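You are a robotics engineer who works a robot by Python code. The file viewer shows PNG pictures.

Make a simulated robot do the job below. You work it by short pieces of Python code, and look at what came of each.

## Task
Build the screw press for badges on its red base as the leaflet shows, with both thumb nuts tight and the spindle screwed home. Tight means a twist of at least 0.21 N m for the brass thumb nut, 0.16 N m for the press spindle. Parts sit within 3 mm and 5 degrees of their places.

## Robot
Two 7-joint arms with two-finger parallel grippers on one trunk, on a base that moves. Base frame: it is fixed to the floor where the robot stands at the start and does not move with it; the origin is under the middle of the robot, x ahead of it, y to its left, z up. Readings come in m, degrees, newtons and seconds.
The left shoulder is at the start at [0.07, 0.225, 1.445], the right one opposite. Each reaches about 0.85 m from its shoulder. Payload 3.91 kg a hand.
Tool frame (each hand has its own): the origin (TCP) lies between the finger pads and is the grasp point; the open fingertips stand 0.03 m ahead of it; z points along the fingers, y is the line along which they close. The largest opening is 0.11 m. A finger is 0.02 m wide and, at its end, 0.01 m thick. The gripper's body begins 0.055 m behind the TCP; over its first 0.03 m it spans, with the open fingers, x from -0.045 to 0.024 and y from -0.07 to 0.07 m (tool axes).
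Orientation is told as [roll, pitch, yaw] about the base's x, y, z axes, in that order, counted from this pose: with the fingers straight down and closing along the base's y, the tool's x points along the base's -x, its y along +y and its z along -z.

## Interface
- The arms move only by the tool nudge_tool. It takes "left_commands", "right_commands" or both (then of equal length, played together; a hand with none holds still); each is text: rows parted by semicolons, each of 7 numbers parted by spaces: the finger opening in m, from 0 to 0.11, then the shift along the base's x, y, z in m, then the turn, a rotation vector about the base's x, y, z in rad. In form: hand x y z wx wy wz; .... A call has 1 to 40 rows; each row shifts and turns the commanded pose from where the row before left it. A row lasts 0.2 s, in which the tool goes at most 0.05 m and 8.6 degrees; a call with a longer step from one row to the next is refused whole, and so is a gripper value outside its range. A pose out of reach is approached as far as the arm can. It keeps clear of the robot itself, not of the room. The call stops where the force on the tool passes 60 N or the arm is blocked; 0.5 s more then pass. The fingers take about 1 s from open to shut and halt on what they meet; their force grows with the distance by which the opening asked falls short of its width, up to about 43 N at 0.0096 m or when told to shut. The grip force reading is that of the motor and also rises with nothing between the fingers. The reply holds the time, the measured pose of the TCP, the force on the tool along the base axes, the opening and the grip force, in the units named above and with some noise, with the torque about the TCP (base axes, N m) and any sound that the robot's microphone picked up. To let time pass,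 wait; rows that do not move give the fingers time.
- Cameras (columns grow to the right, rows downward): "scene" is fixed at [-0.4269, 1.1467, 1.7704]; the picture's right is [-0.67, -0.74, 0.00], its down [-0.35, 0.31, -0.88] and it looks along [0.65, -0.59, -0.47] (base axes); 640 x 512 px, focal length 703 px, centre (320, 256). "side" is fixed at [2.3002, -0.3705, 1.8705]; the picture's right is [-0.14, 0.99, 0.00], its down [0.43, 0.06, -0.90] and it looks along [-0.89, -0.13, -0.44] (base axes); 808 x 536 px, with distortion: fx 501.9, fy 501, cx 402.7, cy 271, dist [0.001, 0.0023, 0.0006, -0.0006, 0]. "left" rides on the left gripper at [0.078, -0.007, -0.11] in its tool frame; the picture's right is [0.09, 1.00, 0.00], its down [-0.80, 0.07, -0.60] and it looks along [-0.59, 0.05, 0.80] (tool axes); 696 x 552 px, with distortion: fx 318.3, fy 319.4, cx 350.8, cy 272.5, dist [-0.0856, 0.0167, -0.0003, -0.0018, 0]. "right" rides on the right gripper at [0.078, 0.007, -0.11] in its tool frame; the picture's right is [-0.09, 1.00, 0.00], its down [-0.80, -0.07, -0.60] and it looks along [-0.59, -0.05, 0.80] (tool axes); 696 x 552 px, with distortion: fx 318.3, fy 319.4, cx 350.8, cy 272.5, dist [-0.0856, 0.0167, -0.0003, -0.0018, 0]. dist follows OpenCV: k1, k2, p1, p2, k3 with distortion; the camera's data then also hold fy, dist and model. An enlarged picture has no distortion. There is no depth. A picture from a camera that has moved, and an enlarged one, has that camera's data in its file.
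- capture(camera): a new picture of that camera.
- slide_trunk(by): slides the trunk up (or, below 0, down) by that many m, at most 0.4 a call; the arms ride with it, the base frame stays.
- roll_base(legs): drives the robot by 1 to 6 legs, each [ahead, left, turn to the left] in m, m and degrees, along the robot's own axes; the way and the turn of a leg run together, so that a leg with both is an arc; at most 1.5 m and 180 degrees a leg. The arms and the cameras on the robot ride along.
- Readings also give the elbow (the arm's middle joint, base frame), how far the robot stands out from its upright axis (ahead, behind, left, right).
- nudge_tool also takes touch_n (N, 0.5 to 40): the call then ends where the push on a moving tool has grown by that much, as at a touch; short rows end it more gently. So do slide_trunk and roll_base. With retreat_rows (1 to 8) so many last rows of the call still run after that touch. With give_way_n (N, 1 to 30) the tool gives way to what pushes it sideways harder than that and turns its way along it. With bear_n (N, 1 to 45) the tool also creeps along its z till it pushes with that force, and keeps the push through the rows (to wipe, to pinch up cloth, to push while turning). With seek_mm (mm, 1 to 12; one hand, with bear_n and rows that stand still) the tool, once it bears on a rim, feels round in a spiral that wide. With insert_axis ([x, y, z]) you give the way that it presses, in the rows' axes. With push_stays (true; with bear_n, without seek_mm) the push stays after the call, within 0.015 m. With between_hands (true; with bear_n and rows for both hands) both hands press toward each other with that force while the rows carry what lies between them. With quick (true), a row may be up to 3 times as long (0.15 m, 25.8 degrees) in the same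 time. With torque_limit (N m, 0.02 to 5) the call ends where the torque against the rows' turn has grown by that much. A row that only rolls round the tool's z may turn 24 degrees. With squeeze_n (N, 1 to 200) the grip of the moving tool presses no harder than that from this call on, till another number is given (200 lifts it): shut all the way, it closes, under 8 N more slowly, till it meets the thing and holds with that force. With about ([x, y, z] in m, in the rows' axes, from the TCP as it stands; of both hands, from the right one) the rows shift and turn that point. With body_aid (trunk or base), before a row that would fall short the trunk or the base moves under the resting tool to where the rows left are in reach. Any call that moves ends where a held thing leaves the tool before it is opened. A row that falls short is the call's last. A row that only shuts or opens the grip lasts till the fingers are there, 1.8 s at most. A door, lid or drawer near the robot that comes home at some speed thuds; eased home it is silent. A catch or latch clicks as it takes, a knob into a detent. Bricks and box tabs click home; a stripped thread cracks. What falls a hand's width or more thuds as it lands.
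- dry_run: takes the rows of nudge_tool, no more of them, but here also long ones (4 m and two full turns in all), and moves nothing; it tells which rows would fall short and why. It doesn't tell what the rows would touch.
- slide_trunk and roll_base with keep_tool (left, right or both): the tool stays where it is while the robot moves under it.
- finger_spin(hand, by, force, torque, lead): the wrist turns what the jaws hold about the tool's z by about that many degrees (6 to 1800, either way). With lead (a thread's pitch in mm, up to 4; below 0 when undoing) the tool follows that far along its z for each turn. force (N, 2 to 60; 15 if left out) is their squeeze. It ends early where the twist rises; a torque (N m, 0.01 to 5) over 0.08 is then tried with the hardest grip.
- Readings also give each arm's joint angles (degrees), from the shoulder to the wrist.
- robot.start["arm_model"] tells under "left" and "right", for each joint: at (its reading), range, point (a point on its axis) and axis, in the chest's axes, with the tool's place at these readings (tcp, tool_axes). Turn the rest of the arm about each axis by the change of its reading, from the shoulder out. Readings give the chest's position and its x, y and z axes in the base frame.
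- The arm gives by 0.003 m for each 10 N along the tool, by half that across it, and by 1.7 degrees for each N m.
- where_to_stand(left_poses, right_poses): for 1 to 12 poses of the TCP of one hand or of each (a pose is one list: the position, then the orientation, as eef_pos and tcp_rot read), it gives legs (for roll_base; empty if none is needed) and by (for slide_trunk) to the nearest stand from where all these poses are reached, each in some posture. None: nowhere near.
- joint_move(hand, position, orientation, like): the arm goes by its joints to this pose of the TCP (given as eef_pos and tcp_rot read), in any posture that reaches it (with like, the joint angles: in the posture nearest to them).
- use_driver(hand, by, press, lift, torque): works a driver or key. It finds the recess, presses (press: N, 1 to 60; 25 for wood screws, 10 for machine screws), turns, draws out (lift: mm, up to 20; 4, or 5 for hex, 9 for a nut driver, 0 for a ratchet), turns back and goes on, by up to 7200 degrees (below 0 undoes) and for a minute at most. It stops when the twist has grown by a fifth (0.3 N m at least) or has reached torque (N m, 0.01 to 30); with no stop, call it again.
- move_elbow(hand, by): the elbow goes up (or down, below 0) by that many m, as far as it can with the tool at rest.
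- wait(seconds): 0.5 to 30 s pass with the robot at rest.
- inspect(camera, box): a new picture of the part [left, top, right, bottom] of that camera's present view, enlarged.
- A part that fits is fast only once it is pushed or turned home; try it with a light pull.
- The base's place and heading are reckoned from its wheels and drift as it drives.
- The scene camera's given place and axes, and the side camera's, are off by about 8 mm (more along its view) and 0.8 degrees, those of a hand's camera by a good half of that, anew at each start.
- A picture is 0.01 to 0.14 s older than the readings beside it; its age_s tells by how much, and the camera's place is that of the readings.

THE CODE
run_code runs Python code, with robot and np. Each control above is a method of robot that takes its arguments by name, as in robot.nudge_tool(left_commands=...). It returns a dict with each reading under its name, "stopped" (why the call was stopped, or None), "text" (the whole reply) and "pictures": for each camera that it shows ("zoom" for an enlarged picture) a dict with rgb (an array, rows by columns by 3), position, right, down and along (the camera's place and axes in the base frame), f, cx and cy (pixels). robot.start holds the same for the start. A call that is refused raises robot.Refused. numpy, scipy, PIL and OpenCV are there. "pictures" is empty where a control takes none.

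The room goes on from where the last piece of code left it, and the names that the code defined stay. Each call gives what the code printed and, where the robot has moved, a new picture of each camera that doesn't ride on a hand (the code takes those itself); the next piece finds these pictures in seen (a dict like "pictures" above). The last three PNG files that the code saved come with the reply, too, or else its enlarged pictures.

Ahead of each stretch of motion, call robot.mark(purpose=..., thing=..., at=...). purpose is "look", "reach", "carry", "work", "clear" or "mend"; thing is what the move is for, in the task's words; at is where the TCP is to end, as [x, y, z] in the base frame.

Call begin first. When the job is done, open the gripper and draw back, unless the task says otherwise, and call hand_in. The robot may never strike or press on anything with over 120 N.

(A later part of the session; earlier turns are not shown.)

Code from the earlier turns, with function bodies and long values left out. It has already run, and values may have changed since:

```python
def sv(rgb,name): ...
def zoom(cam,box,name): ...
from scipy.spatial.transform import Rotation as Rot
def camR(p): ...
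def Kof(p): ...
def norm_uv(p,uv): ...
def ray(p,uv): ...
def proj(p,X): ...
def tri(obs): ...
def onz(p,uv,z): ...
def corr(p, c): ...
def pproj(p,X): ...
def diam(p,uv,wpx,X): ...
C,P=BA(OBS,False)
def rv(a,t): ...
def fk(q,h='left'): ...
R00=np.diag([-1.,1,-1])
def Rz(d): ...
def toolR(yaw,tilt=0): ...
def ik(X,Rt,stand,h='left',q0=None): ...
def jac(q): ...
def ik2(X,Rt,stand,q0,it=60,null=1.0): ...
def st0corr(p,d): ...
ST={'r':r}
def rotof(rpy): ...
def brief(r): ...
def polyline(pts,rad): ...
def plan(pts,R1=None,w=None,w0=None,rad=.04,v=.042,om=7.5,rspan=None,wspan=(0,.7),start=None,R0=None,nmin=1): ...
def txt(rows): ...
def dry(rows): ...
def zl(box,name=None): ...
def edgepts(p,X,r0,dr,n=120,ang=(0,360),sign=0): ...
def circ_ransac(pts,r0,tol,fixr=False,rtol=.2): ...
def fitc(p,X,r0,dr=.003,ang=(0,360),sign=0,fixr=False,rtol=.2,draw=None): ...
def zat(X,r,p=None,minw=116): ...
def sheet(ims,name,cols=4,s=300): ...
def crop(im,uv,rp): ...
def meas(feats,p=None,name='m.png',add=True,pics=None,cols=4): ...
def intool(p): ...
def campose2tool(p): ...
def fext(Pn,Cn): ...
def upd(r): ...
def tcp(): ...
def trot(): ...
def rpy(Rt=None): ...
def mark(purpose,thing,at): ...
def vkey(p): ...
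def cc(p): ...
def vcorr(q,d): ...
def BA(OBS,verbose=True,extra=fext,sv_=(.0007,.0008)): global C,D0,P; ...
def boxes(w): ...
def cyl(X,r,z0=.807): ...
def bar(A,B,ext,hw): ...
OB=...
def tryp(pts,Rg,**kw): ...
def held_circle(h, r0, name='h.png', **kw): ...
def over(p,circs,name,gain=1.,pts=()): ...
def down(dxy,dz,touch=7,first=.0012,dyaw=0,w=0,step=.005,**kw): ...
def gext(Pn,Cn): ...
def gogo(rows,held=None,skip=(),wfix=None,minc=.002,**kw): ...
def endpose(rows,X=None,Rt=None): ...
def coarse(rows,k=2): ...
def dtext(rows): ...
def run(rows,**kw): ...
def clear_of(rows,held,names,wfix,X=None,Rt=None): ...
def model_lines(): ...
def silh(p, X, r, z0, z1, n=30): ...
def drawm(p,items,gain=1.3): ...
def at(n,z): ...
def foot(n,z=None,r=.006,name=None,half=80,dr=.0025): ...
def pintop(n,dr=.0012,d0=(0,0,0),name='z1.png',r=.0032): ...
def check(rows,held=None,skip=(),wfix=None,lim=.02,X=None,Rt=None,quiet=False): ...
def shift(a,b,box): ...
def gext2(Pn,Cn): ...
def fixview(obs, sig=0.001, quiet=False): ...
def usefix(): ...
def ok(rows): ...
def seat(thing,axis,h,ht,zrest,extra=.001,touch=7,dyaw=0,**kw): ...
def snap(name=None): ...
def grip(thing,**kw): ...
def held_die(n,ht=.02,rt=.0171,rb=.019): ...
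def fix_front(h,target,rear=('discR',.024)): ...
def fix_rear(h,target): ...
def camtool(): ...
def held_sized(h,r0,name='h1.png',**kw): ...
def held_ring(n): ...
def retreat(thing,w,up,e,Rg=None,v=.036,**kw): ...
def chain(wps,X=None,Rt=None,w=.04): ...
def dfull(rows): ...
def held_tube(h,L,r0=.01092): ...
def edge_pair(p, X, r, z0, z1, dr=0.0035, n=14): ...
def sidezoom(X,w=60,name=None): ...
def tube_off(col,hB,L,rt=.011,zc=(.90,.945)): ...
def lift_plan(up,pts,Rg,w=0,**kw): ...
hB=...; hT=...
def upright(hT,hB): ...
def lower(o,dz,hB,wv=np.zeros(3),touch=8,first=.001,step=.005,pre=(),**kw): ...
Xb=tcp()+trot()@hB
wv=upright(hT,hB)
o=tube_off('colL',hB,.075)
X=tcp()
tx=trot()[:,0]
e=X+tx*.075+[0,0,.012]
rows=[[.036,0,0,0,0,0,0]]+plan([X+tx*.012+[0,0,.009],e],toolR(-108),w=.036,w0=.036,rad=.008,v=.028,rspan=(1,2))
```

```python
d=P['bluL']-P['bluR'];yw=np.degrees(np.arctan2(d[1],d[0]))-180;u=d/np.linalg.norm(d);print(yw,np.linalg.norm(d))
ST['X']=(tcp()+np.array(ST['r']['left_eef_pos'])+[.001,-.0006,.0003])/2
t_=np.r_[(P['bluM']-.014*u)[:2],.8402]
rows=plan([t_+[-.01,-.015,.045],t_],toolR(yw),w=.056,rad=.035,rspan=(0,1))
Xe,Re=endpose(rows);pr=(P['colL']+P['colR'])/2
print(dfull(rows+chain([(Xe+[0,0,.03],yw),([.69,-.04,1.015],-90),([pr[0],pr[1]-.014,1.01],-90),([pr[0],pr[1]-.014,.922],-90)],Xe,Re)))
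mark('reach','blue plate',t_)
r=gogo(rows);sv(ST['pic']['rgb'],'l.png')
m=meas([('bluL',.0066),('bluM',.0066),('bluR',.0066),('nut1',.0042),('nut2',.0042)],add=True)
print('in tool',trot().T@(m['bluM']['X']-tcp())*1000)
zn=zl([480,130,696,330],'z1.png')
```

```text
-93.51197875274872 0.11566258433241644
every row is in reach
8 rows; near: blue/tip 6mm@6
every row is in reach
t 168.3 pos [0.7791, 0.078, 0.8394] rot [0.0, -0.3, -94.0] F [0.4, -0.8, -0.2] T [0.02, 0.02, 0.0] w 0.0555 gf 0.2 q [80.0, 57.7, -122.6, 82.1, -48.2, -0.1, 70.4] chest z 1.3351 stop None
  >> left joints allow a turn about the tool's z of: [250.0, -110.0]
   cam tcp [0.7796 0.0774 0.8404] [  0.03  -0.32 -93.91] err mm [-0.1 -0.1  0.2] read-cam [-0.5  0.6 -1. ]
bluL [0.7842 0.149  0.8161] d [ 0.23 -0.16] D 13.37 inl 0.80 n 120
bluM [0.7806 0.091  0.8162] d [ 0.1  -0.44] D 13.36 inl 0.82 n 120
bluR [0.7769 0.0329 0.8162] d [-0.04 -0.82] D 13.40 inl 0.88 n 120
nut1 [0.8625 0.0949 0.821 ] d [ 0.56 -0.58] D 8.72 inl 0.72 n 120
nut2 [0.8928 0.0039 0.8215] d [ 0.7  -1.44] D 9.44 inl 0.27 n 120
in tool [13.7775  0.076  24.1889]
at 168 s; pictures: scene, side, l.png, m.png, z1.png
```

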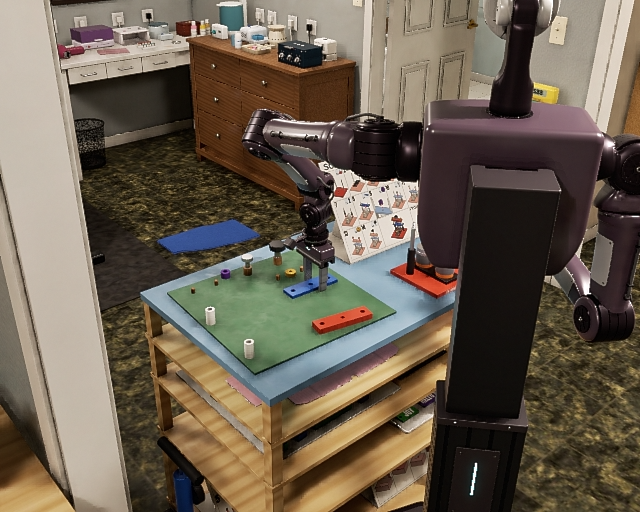

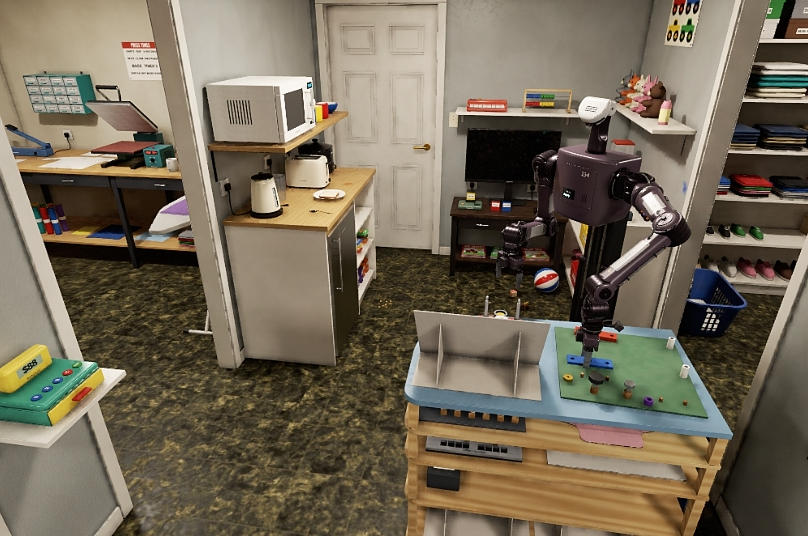

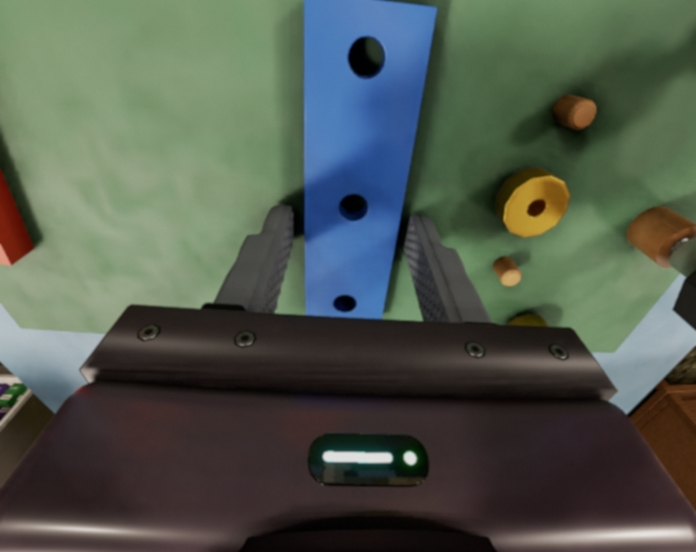

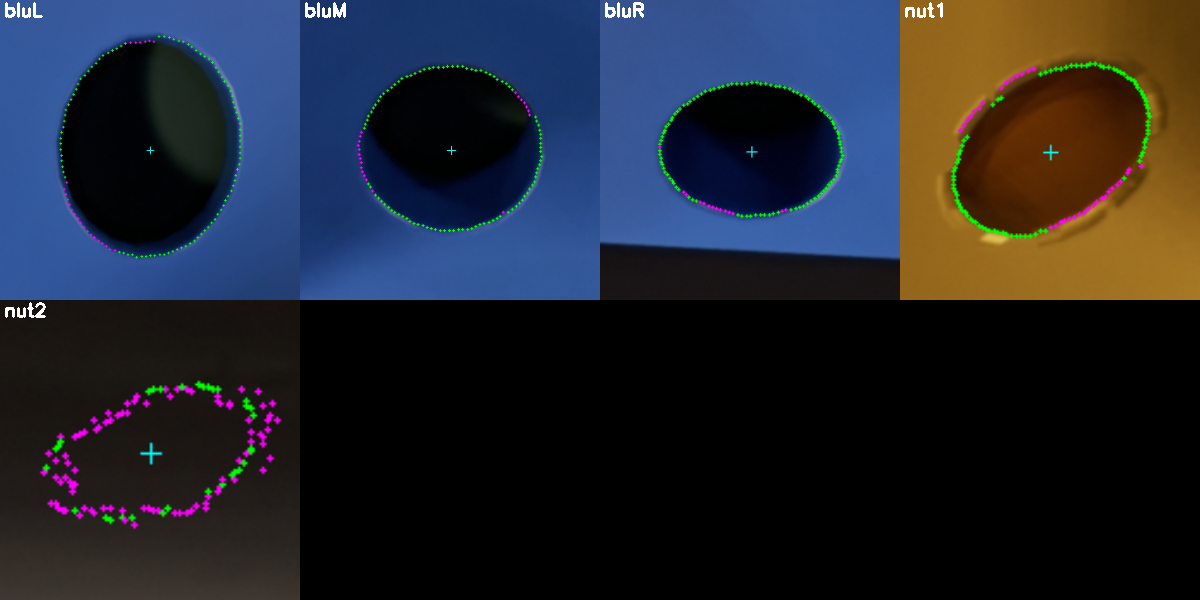

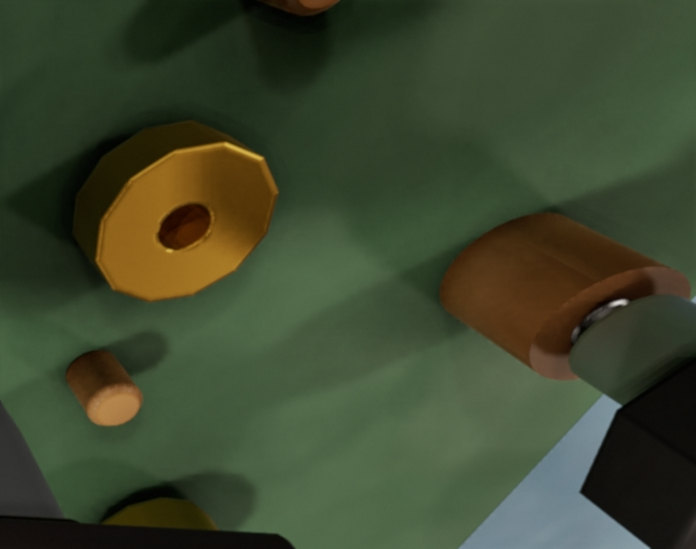

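```python
fixview([(m[n]['pic'],m[n]['uv'],P[n],2) for n in ('bluL','bluM','bluR')])
r=grip('blue plate')
def held_bar(hs,rads,L=.1152):
    o=[held_circle(h,r_,dr=.0015,name='h%d.png'%i)['h'] for i,(h,r_) in enumerate(zip(hs,rads))];c=camtool();k=L/np.linalg.norm(o[0]-o[2])
    o=[c+(h-c)*k for h in o];print('  by size',np.round(np.array(o)*1000,2).tolist(),'mid error',np.round((o[1]-(o[0]+o[2])/2)*1000,2));return o
hs=held_bar([trot().T@(P[n]-tcp()) for n in ('bluL','bluM','bluR')],[.0066]*3)
del OB['blue']
def bar_target(hs,th,gap):
    d=P['colL']-P['colR'];e=R00@(hs[0]-hs[2]);yw=np.degrees(np.arctan2(d[1],d[0])-np.arctan2(e[1],e[0]));yw=(yw+180)%360-180
    Rg=toolR(yw);return (P['colL']+P['colR'])/2+[0,0,th+gap]-Rg@((hs[0]+hs[2])/2),Rg,yw
tgt,Rg,yw=bar_target(hs,.01,.005);print(tgt,yw);X=tcp()
heldB=((hs[2][0]-.018,-.021,hs[1][2]),(hs[0][0]+.018,.021,hs[1][2]+.01))
rows=lift_plan(.015,[X+[-.003,-.006,.05],[.69,-.055,1.018],tgt],Rg,rad=[.025,.05],rspan=(1,2))
mark('carry','blue plate',tgt)
r=gogo(rows,heldB,wfix=.04);sv(ST['pic']['rgb'],'l.png')
```

```text
view shift [-0.1   0.13 -0.69] res [-0.7 -0.   0.2  0.1  0.8 -0.2] tcp [0.7795 0.0775 0.8397]
t 169.6 pos [0.7787, 0.0782, 0.8389] rot [0.2, 0.0, -93.6] F [0.6, 0.1, 0.7] T [0.12, 0.07, -0.02] w 0.0436 gf 43.1 q [79.9, 57.6, -122.5, 82.1, -48.5, -0.5, 70.9] chest z 1.3351 stop None
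  >> left joints allow a turn about the tool's z of: [250.0, -110.0]
   cam tcp [0.7799 0.0768 0.8401] [  0.18  -0.1  -93.54] err mm [ 0.4 -0.7  0.3] read-cam [-1.2  1.4 -1.2]
in tool [72.3   0.18 23.13] D 13.32 inl 0.77
in tool [14.46  0.06 23.18] D 13.26 inl 0.82
in tool [-43.52  -0.05  23.25] D 13.33 inl 0.82
  by size [[72.32, 0.14, 22.43], [14.79, 0.02, 22.48], [-42.88, -0.09, 22.55]] mid error [ 0.07  0.   -0.02]
[ 0.6537 -0.2318  1.0083] -90.20840371840714
13 rows; near: colL/held 5mm@12, colR/held 5mm@12, colL/tip 10mm@10
every row is in reach
t 173.3 pos [0.6548, -0.2305, 1.0095] rot [-0.1, -0.3, -90.3] F [0.2, -0.3, -1.0] T [0.0, 0.01, -0.01] w 0.0436 gf 42.9 q [94.2, 12.0, -112.3, 60.6, -72.7, 13.7, 98.1] chest z 1.3338 stop None
  >> left joints allow a turn about the tool's z of: [290.0, -80.0]
   cam tcp [ 0.6546 -0.2301  1.0084] [ -0.02  -0.33 -90.27] err mm [0.9 1.8 0.2] read-cam [ 0.2 -0.4  1.1]
at 173 s; pictures: scene, side, h1.png, h2.png, l.png
```

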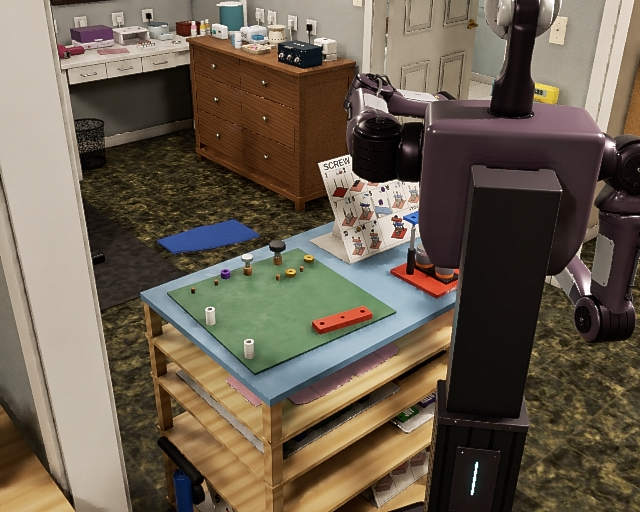

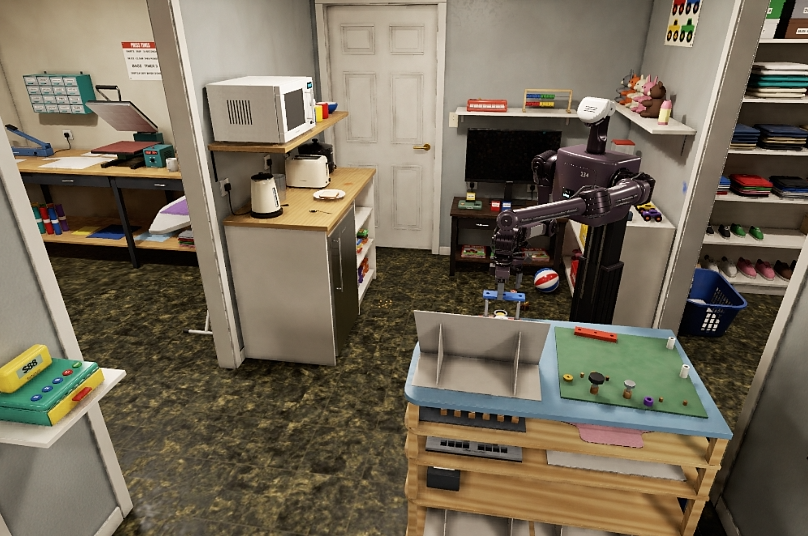

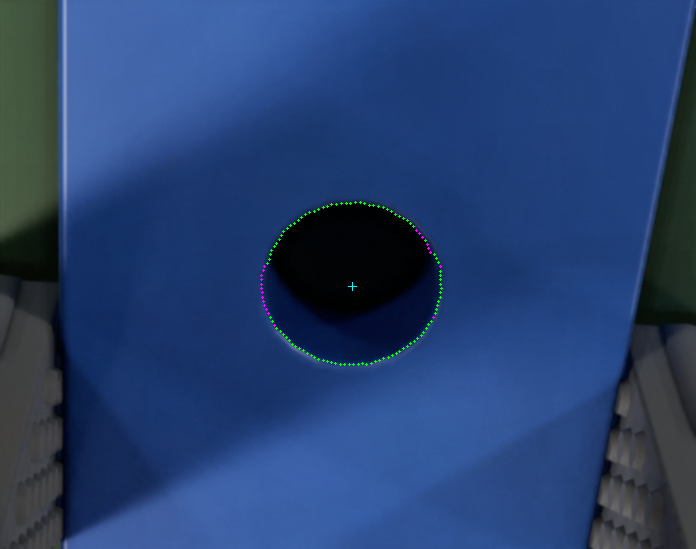

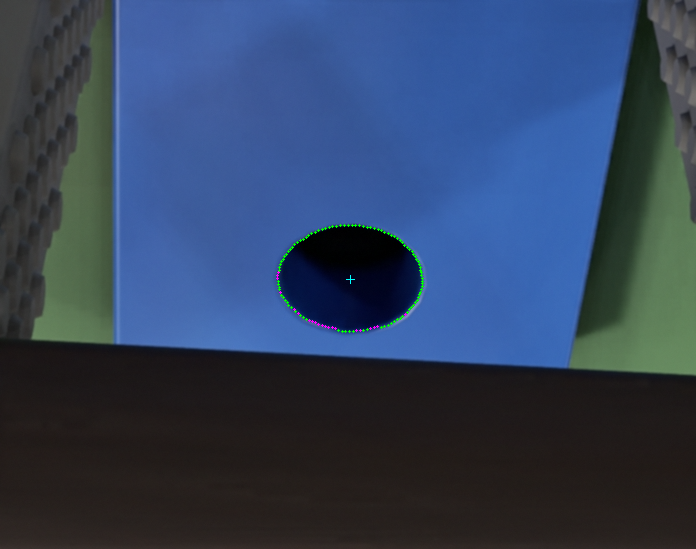

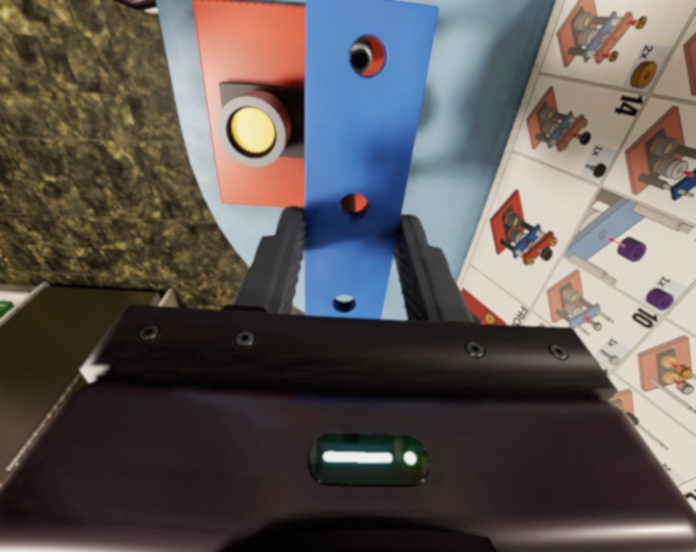

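```python
def studtop(n,d0=(0,0,0),dr=.002,**kw):
    X=P[n]+d0;p=zat(X,.006);im=p['rgb'].copy();o=fitc(p,X,.00295,dr=dr,draw=im,rtol=.1,**kw);o['pic']=p;o['im']=im;print('stud',n,np.round((o['X']-P[n])*1000,2),'D %.2f inl %.2f'%(o['r']*2000,o['inl']));return o
m=meas([('ringF',.02588)],add=False);d0=m['ringF']['X']-P['ringF']
sL=studtop('colL',d0)
zh=zat(tcp()+trot()@hs[2],.008)
sheet([drawm(sL['pic'],[('c',sL['X'],sL['r']),('c',sL['X']-[0,0,.001],.004),('c',at('colL',.953)+sL['X']-P['colL'],.006)],1.6),zh['rgb']],'z1.png',2,696)
print('near hole',tcp()+trot()@hs[0],'far',tcp()+trot()@hs[2])
```

```text
ringF [ 0.5783 -0.2179  0.862 ] d [-1.81 -0.73] D 51.82 inl 1.00 n 120
stud colL [-1.2 -0.3  0. ] D 5.88 inl 0.92
near hole [ 0.6551 -0.1579  0.9856] far [ 0.6543 -0.2731  0.9861]
at 173 s; pictures: m.png, z1.png
```

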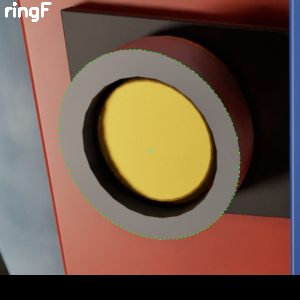

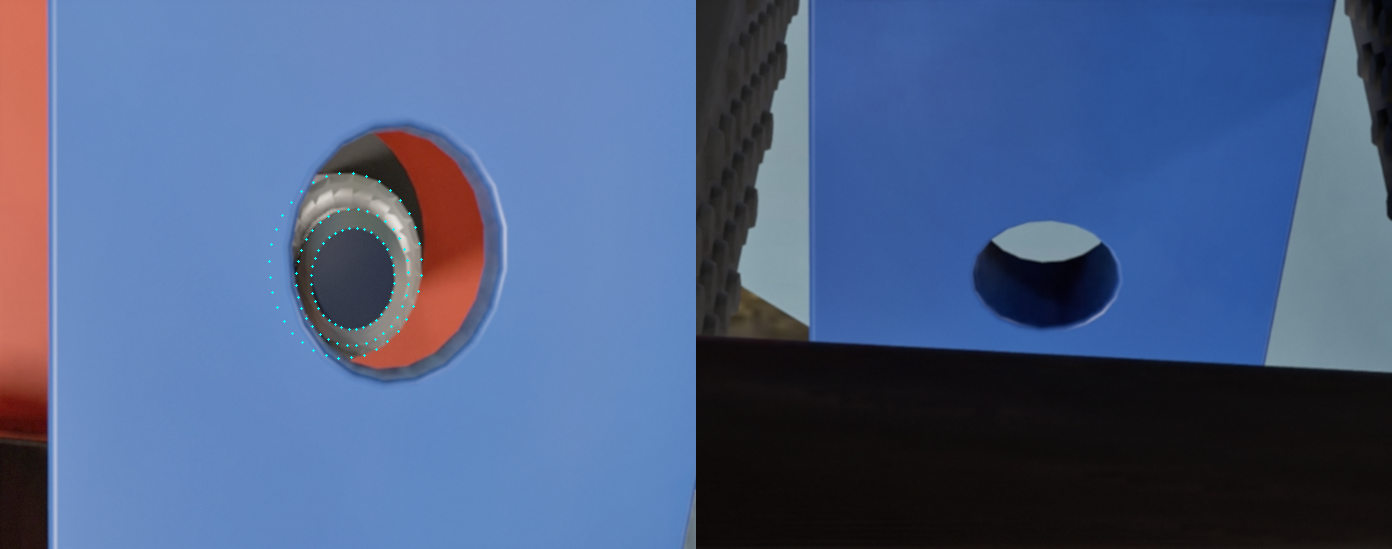

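```python
o=(tcp()+trot()@hs[0]-sL['X'])[:2];zb=(tcp()+trot()@hs[1])[2]-.01
mark('carry','blue plate',tcp()-[o[0],o[1],zb-.889])
r=lower(o,zb-.958,np.zeros(3),first=.0005)
def bar_off(hs,zt=None):
    out=[]
    for n,h in (('colL',hs[0]),('colR',hs[2])):
        Xh=tcp()+trot()@h;s=studtop(n,np.r_[(Xh-P[n])[:2],0],dr=.0015);out.append((s,Xh));print('  hole off stud',np.round((Xh-s['X'])*1000,2))
    sheet([drawm(s['pic'],[('c',s['X'],s['r']),('c',Xh,.0066)],1.6) for s,Xh in out],'z1.png',2,696);return out
out=bar_off(hs)
```

```text
t 175.0 pos [0.6512, -0.2321, 0.9902] rot [0.0, -0.3, -90.3] F [-0.4, -1.2, -1.1] T [-0.02, -0.03, 0.02] w 0.0436 gf 42.9 q [91.7, 10.8, -112.6, 58.4, -71.1, 12.6, 97.7] chest z 1.3378 stop None
  >> left joints allow a turn about the tool's z of: [290.0, -80.0]
   cam tcp [ 0.6517 -0.2323  0.9908] [  0.01  -0.31 -90.25] err mm [-0.7 -0.3  0.3] read-cam [-0.5  0.2 -0.6]
stud colL [-1.47 -0.25  0.  ] D 5.98 inl 1.00
  hole off stud [-0.48 -0.38 -2.76]
stud colR [-1.47 -1.63  0.  ] D 6.04 inl 0.82
  hole off stud [-0.57  1.04 -2.26]
at 175 s; pictures: scene, side, z1.png
```

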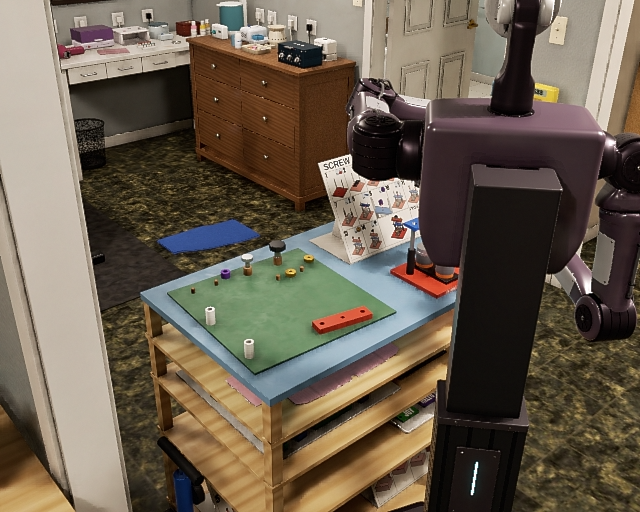

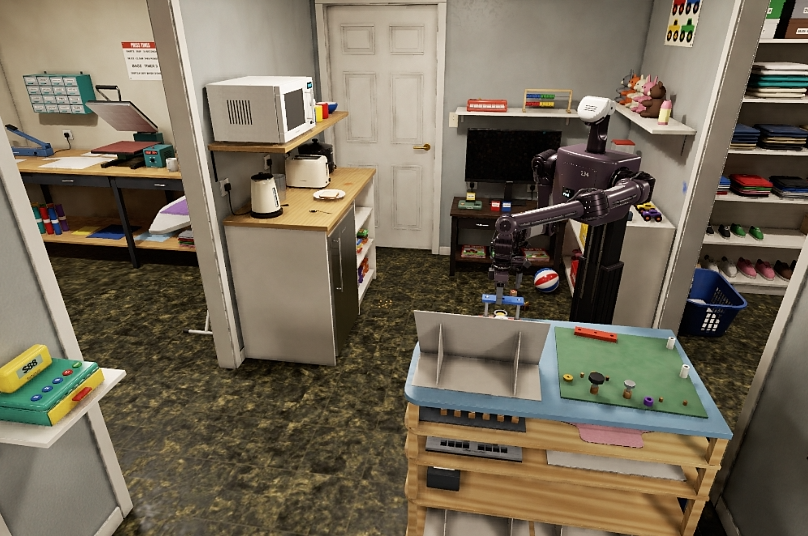

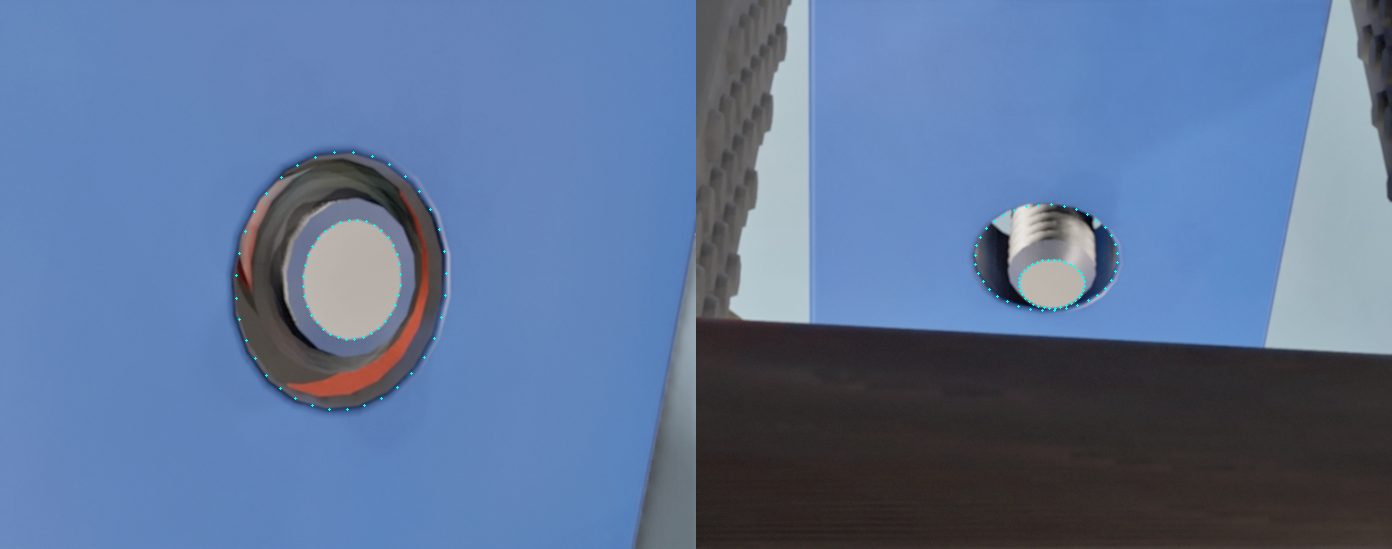

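```python
z0=tcp()[2]
r=lower(np.array([-.0005,-.00035]),.0675+.002,np.zeros(3),first=.0004,pre=(.0015,.0025),touch=9)
print('went',z0-tcp()[2],'plate bottom',(tcp()+trot()@hs[1])[2]-.01)
sv(ST['pic']['rgb'],'l.png');s4=zoom('scene',[375,208,481,298],'s4.png');s5=sidezoom(np.r_[pr[:2],.93],100,'s5.png')
```

```text
t 178.7 pos [0.6522, -0.2316, 0.922] rot [0.1, -0.1, -90.4] F [1.8, 0.1, -0.8] T [0.05, -0.03, -0.01] w 0.0436 gf 42.6 q [84.3, 6.9, -116.6, 50.3, -64.6, 12.1, 95.8] chest z 1.3402 stop None
  >> left joints allow a turn about the tool's z of: [290.0, -90.0]
   cam tcp [ 0.6521 -0.2319  0.9227] [  0.19  -0.21 -90.22] err mm [-0.1  0.   1.4] read-cam [ 0.1  0.3 -0.7]
went 0.0681187315035583 plate bottom 0.8901710932744601
at 179 s; pictures: scene, side, l.png, s4.png, s5.png
```

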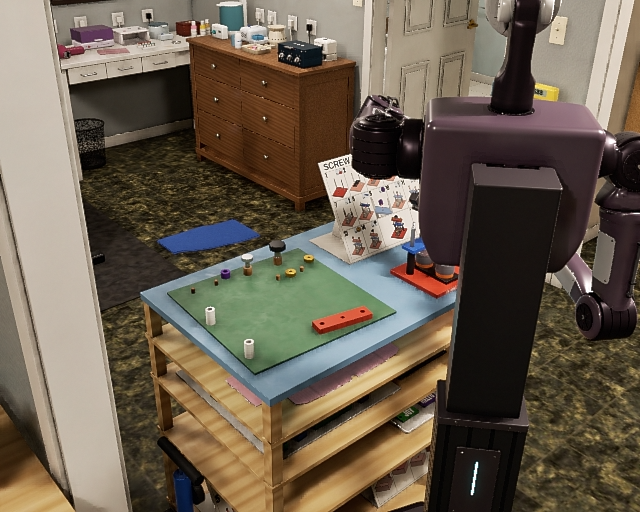

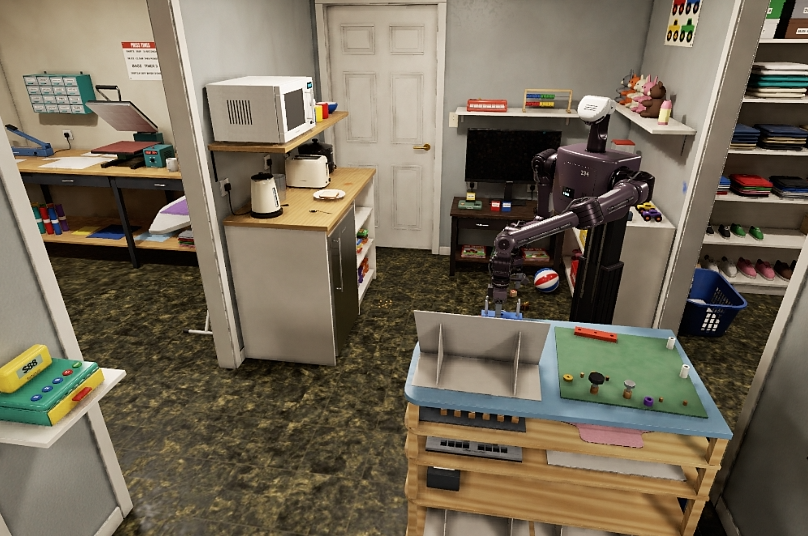

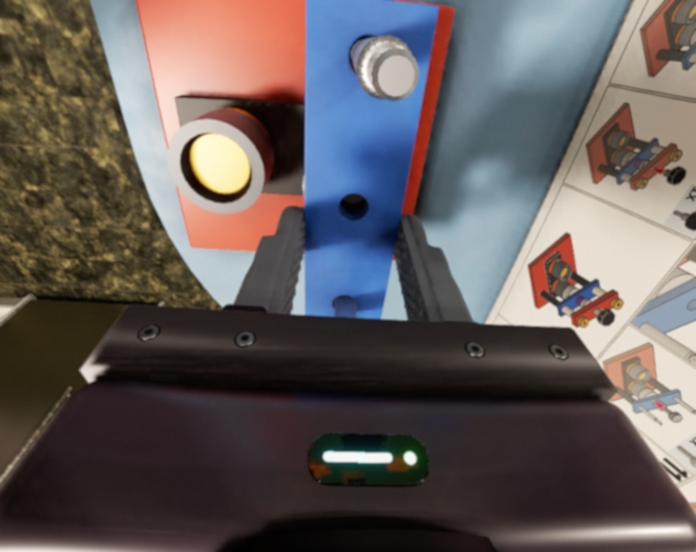

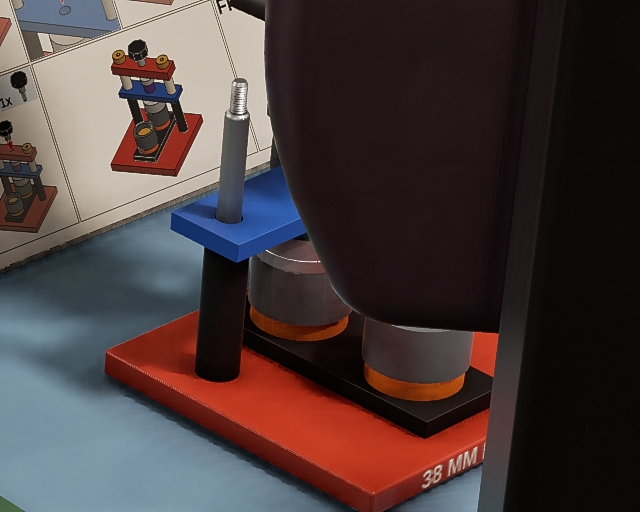

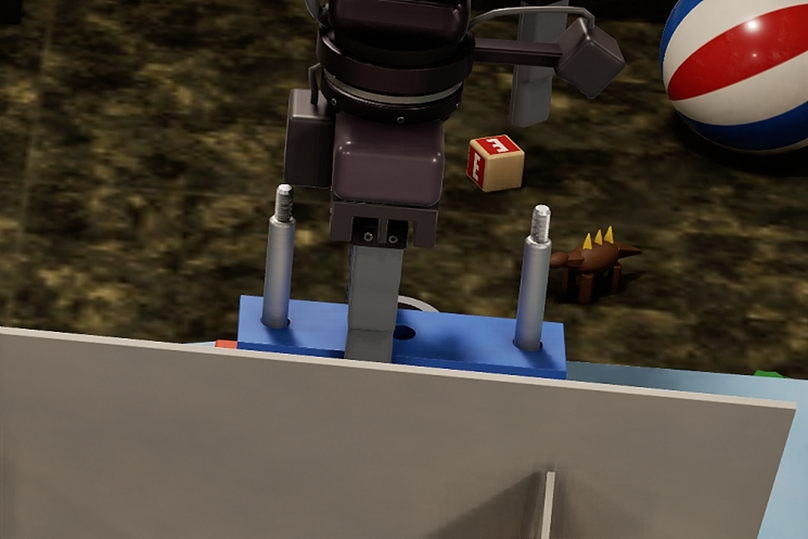

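```python
OB['blueP']=bar(at('colR',.899),at('colL',.899),.018,.0225)
X=tcp();e=[.668,-.10,.945]
rows=[[.058,0,0,0,0,0,0]]+plan([X+[0,.004,.02],[X[0]+.002,-.14,.945],e],toolR(-93),w=.058,w0=.058,rad=[.012,.02],v=.036,rspan=(2,3))
mark('clear','blue plate',e);r=gogo(rows);sv(ST['pic']['rgb'],'l.png')
s5=sidezoom(np.r_[pr[:2],.93],100,'s5.png');s4=zoom('scene',[375,208,481,298],'s4.png');s4['cam']='scene';s4['st0']=True
o1=fitc(s5,np.r_[pr[:2],.899],.0066,dr=.002);print(o1['X'],o1['inl'])
sv(drawm(s5,[('c',at('colL',.899),.0066),('c',at('colR',.899),.0066),('c',np.r_[pr[:2],.899],.0066),('c',P['colL'],.003),('c',P['colR'],.003)],1.2),'s5.png')
```

```text
7 rows; near: blueP/tip 5mm@0, colR/plug 7mm@0, upd/tip 12mm@0, colR/body 14mm@0
every row is in reach
t 181.5 pos [0.6684, -0.1004, 0.9435] rot [0.0, 0.1, -93.1] F [0.3, -1.0, 0.3] T [-0.01, 0.01, 0.01] w 0.0576 gf 0.2 q [91.4, 34.8, -116.5, 88.1, -64.5, 1.8, 98.9] chest z 1.3356 stop None
  >> left joints allow a turn about the tool's z of: [280.0, -80.0]
   cam tcp [ 0.6691 -0.1009  0.9432] [  0.04   0.28 -92.93] err mm [ 1.1 -0.9 -1.8] read-cam [-0.7  0.5  0.3]
[ 0.6525 -0.2166  0.899 ] 0.9166666666666666
at 182 s; pictures: scene, side, l.png, s4.png, s5.png
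```

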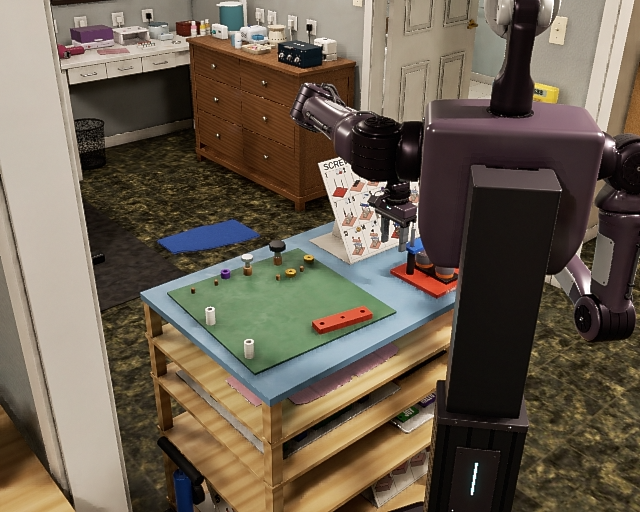

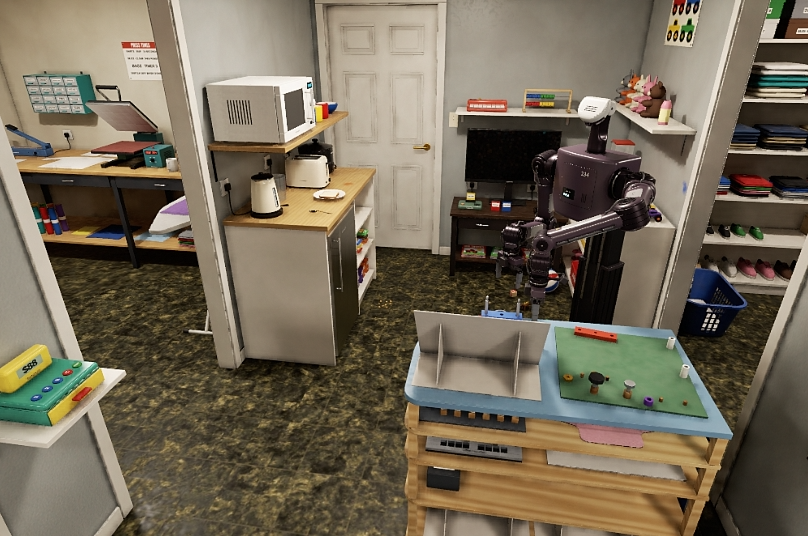

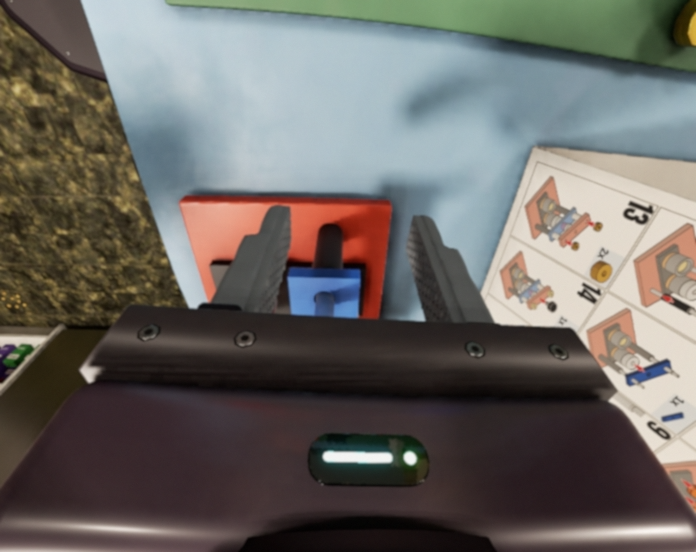

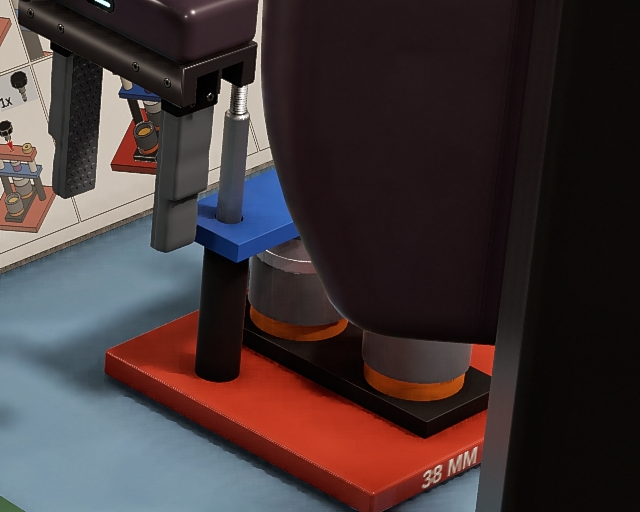

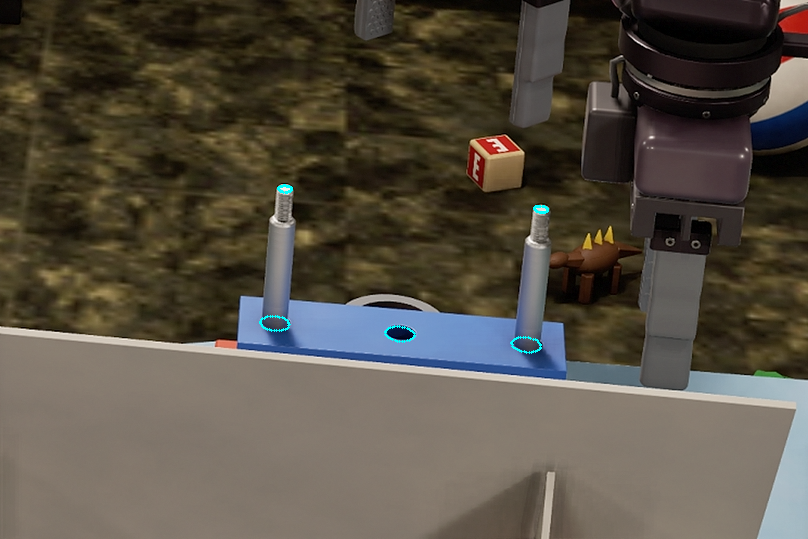

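```python
ST['X']=(tcp()+np.array(ST['r']['left_eef_pos'])+[.001,-.0006,.0003])/2
t_=np.r_[P['purple'][:2],.8425]
for yw in (-100,-90):
    rows=plan([[.80,.10,.94],t_+[-.008,.003,.04],t_],toolR(yw),w=.040,rad=[.08,.025])
    Xe,Re=endpose(rows)
    t=dfull(rows+chain([(Xe+[0,0,.03],yw),([.80,.1,.94],yw),([.72,-.19,.945],yw),([pr[0],pr[1],.935],yw)],Xe,Re));print(yw,t)
    if 'every' in t: break
if 'every' in t:
    mark('reach','purple bush',t_)
    r=gogo(rows);sv(ST['pic']['rgb'],'l.png')
    m=meas([('purple',.01293)],add=False)
    hh=trot().T@(m['purple']['X']-tcp());print('in tool',hh*1000)
```

```text
-100 every row is in reach
14 rows; near: ram/tip 3mm@10, purple/tip 5mm@12, purple/finger 19mm@13
every row is in reach
t 185.5 pos [0.9673, 0.2375, 0.8432] rot [-0.1, -0.3, -100.2] F [0.1, -0.1, 0.3] T [0.0, 0.04, 0.0] w 0.0395 gf 0.0 q [64.8, 47.6, -125.4, 20.5, -45.4, 39.3, 33.7] chest z 1.3376 stop None
  >> left joints allow a turn about the tool's z of: [220.0, -140.0]
   cam tcp [0.9672 0.2381 0.8448] [  -0.17   -0.32 -100.05] err mm [-2.6  0.6  2.3] read-cam [ 0.1 -0.6 -1.6]
purple [0.9696 0.2375 0.8242] d [-0.27 -0.03] D 26.07 inl 1.00 n 120
in tool [-0.0661  2.4547 20.5907]
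at 185 s; pictures: scene, side, l.png, m.png
```

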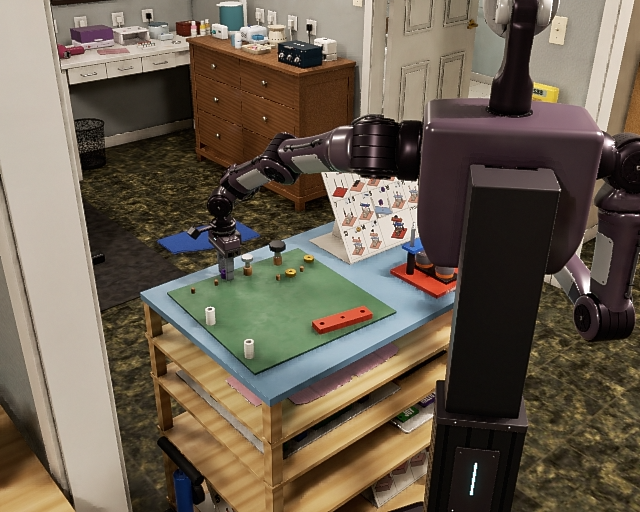

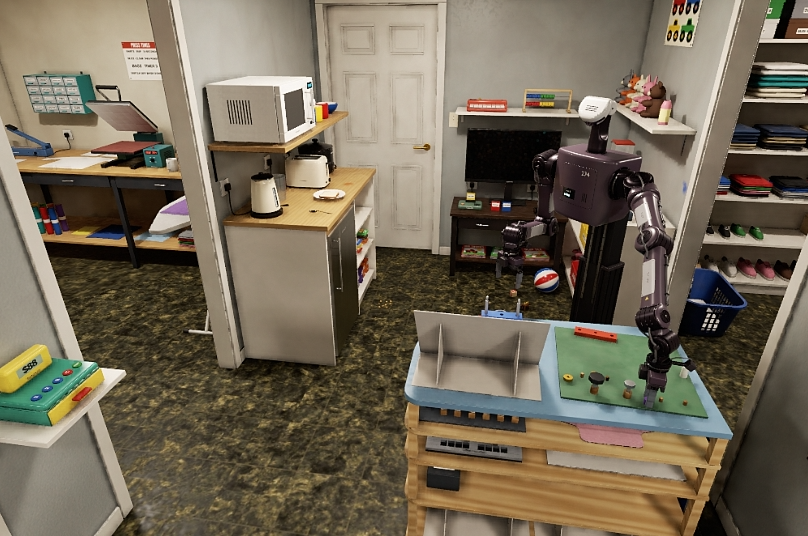

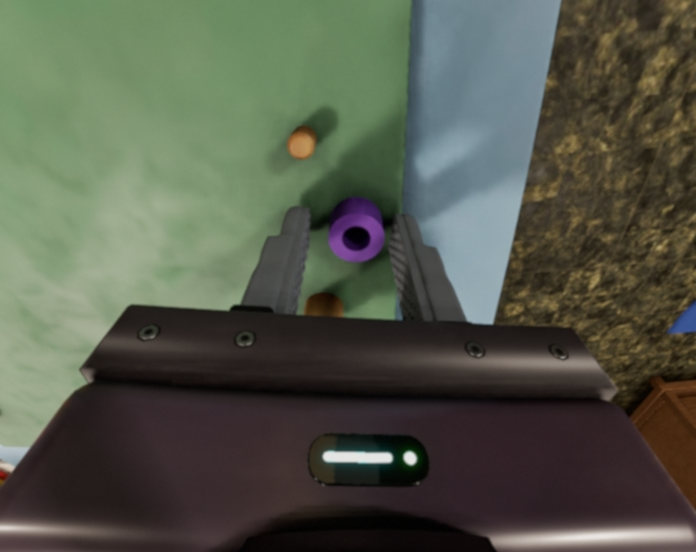

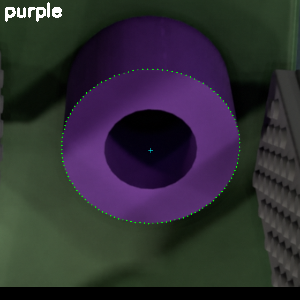

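```python
def grip_c(thing,hh,wpart,dz=0,k=.9):
    sh=trot()@np.array([0,hh[1]*k,0]);sh[2]=dz;mark('reach',thing,tcp()+sh)
    return run([[wpart+.008,*sh,0,0,0],[0,0,0,0,0,0,0]])
r=grip_c('purple bush',hh,.026,dz=-.001)
hT=held_sized(hh*[1,0,1]-[0,0,.0015],.01293,dr=.0015);oh=held_circle(hT,.0066,dr=.001)
ob=held_circle(hT+[0,0,.018],.01293,dr=.0015,ang=(110,250),fixr=True,name='h2.png');hB=np.r_[hT[:2],hT[2]+.018]
del OB['purple'];OB['peg4']=cyl(np.r_[P['purple'][:2],.821],.006)
P['bluH']=np.r_[pr[:2],.899]
Rg=toolR(-100);tgt=P['bluH']+[0,0,.012]-Rg@hB;X=tcp()
rows=lift_plan(.018,[X+[-.002,0,.07],[.735,-.11,.955],[.715,-.205,.952],tgt],Rg,rad=[.03,.05,.04])
held=('cyl',hT,.013,.018);check(rows,held,wfix=.026);print(dfull(rows))
```

```text
t 186.1 pos [0.9703, 0.2381, 0.8408] rot [-0.2, -0.3, -100.2] F [0.5, 0.8, 0.0] T [0.02, 0.02, 0.01] w 0.0247 gf 43.5 q [63.6, 45.8, -127.6, 17.3, -43.7, 42.4, 35.3] chest z 1.3376 stop None
  >> left joints allow a turn about the tool's z of: [220.0, -140.0]
   cam tcp [0.9709 0.2365 0.8428] [  -0.19   -0.24 -100.15] err mm [ 1.5 -1.2 -1. ] read-cam [-0.6  1.6 -2. ]
in tool [-0.26  0.03 19.09] D 26.12 inl 0.80
  by size [ 0.48 -0.04 17.85]
in tool [ 0.46 -0.05 17.85] D 13.42 inl 0.97
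in tool [ 0.56  0.   35.85] D 25.86 inl 0.91
18 rows; near: peg4/held 0mm@0, peg4/tip 6mm@0, blueP/held 12mm@17, blueP/tip 16mm@17, ram/held 17mm@3
every row is in reach
at 186 s; pictures: scene, side, h1.png, h.png, h2.png
```

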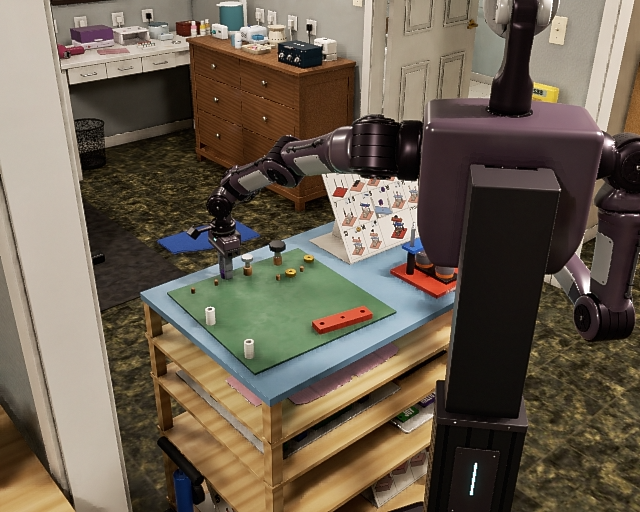

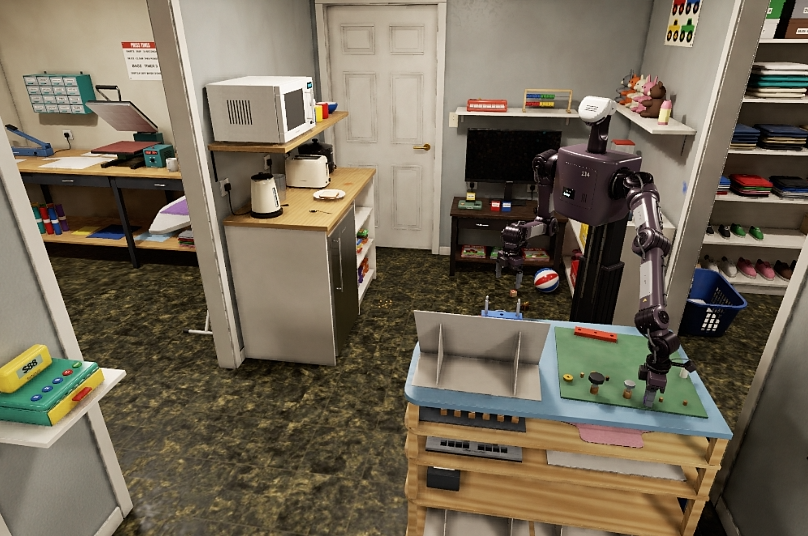

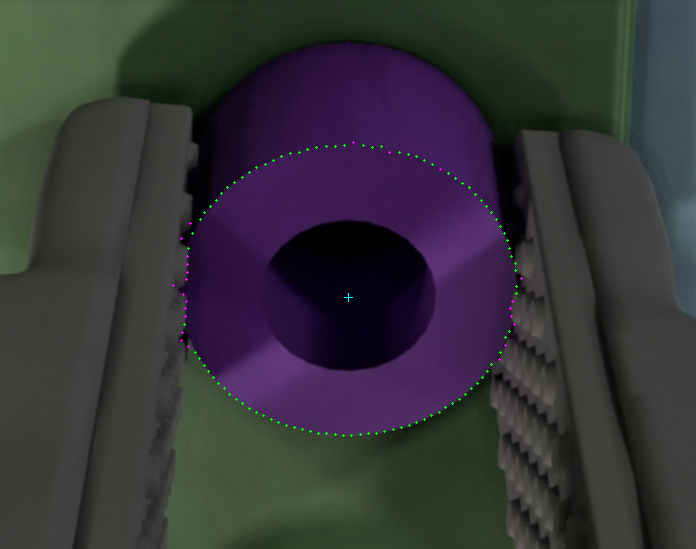

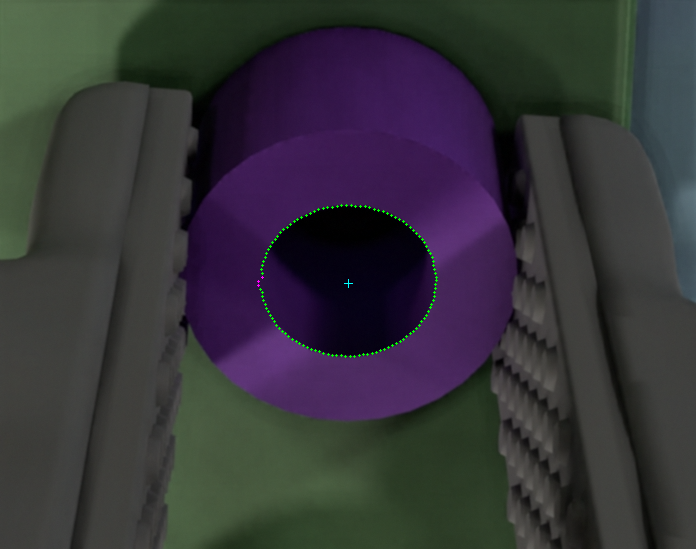

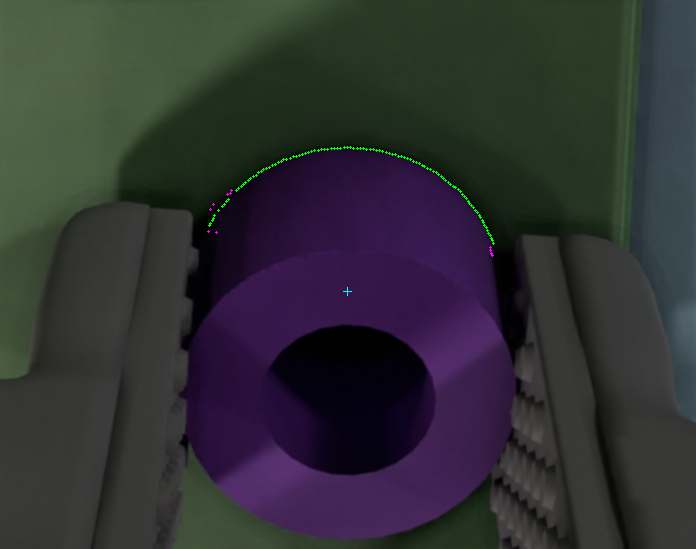

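```python
tgt=P['bluH']+[0,0,.028]-Rg@hB
rows=lift_plan(.018,[X+[-.002,0,.075],[.735,-.11,.968],[.715,-.205,.968],tgt],Rg,rad=[.03,.05,.04])
mark('carry','purple bush',tgt-[0,0,.028])
r=gogo(rows,held,wfix=.026,skip=('peg4',),minc=.01);sv(ST['pic']['rgb'],'l.png')
m=meas([('ringF',.02588),('bluH',.0066,dict(ang=(80-100,80+100),fixr=True))],add=False)
sL=studtop('colL',m['ringF']['X']-P['ringF'])
fixview([(sL['pic'],sL['uv'],P['colL'],2.),(m['ringF']['pic'],m['ringF']['uv'],P['ringF'],2.)])
bh=onz(cc(m['bluH']['pic']),m['bluH']['uv'],.899);print('blue hole',bh,'off',(bh-tcp()-trot()@hB)*1000)
```

```text
18 rows; near: 
every row is in reach
t 190.8 pos [0.6514, -0.2163, 0.9615] rot [-0.3, -0.1, -100.0] F [-0.3, -0.1, -0.8] T [0.01, 0.0, -0.02] w 0.0247 gf 43.1 q [86.2, 13.9, -107.3, 59.2, -72.2, 6.1, 85.3] chest z 1.3389 stop None
  >> left joints allow a turn about the tool's z of: [280.0, -90.0]
   cam tcp [ 0.6519 -0.2158  0.9623] [ -0.22  -0.13 -99.98] err mm [-1.8  1.8 -0.6] read-cam [-0.5 -0.5 -0.8]
ringF [ 0.5783 -0.2169  0.862 ] d [-1.83  0.24] D 51.72 inl 0.96 n 120
bluH [ 0.6516 -0.2163  0.899 ] d [-2.11  0.83] D 13.20 inl 0.76 n 120
stud colL [-1.55  0.58  0.  ] D 5.93 inl 1.00
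view shift [ 1.51 -0.66 -0.59] res [ 0.1  0.3  0.1 -0.8] tcp [ 0.6534 -0.2164  0.9617]
blue hole [ 0.6532 -0.2167  0.899 ] off [ -0.1275  -0.6707 -26.8125]
at 191 s; pictures: scene, side, l.png, m.png
```

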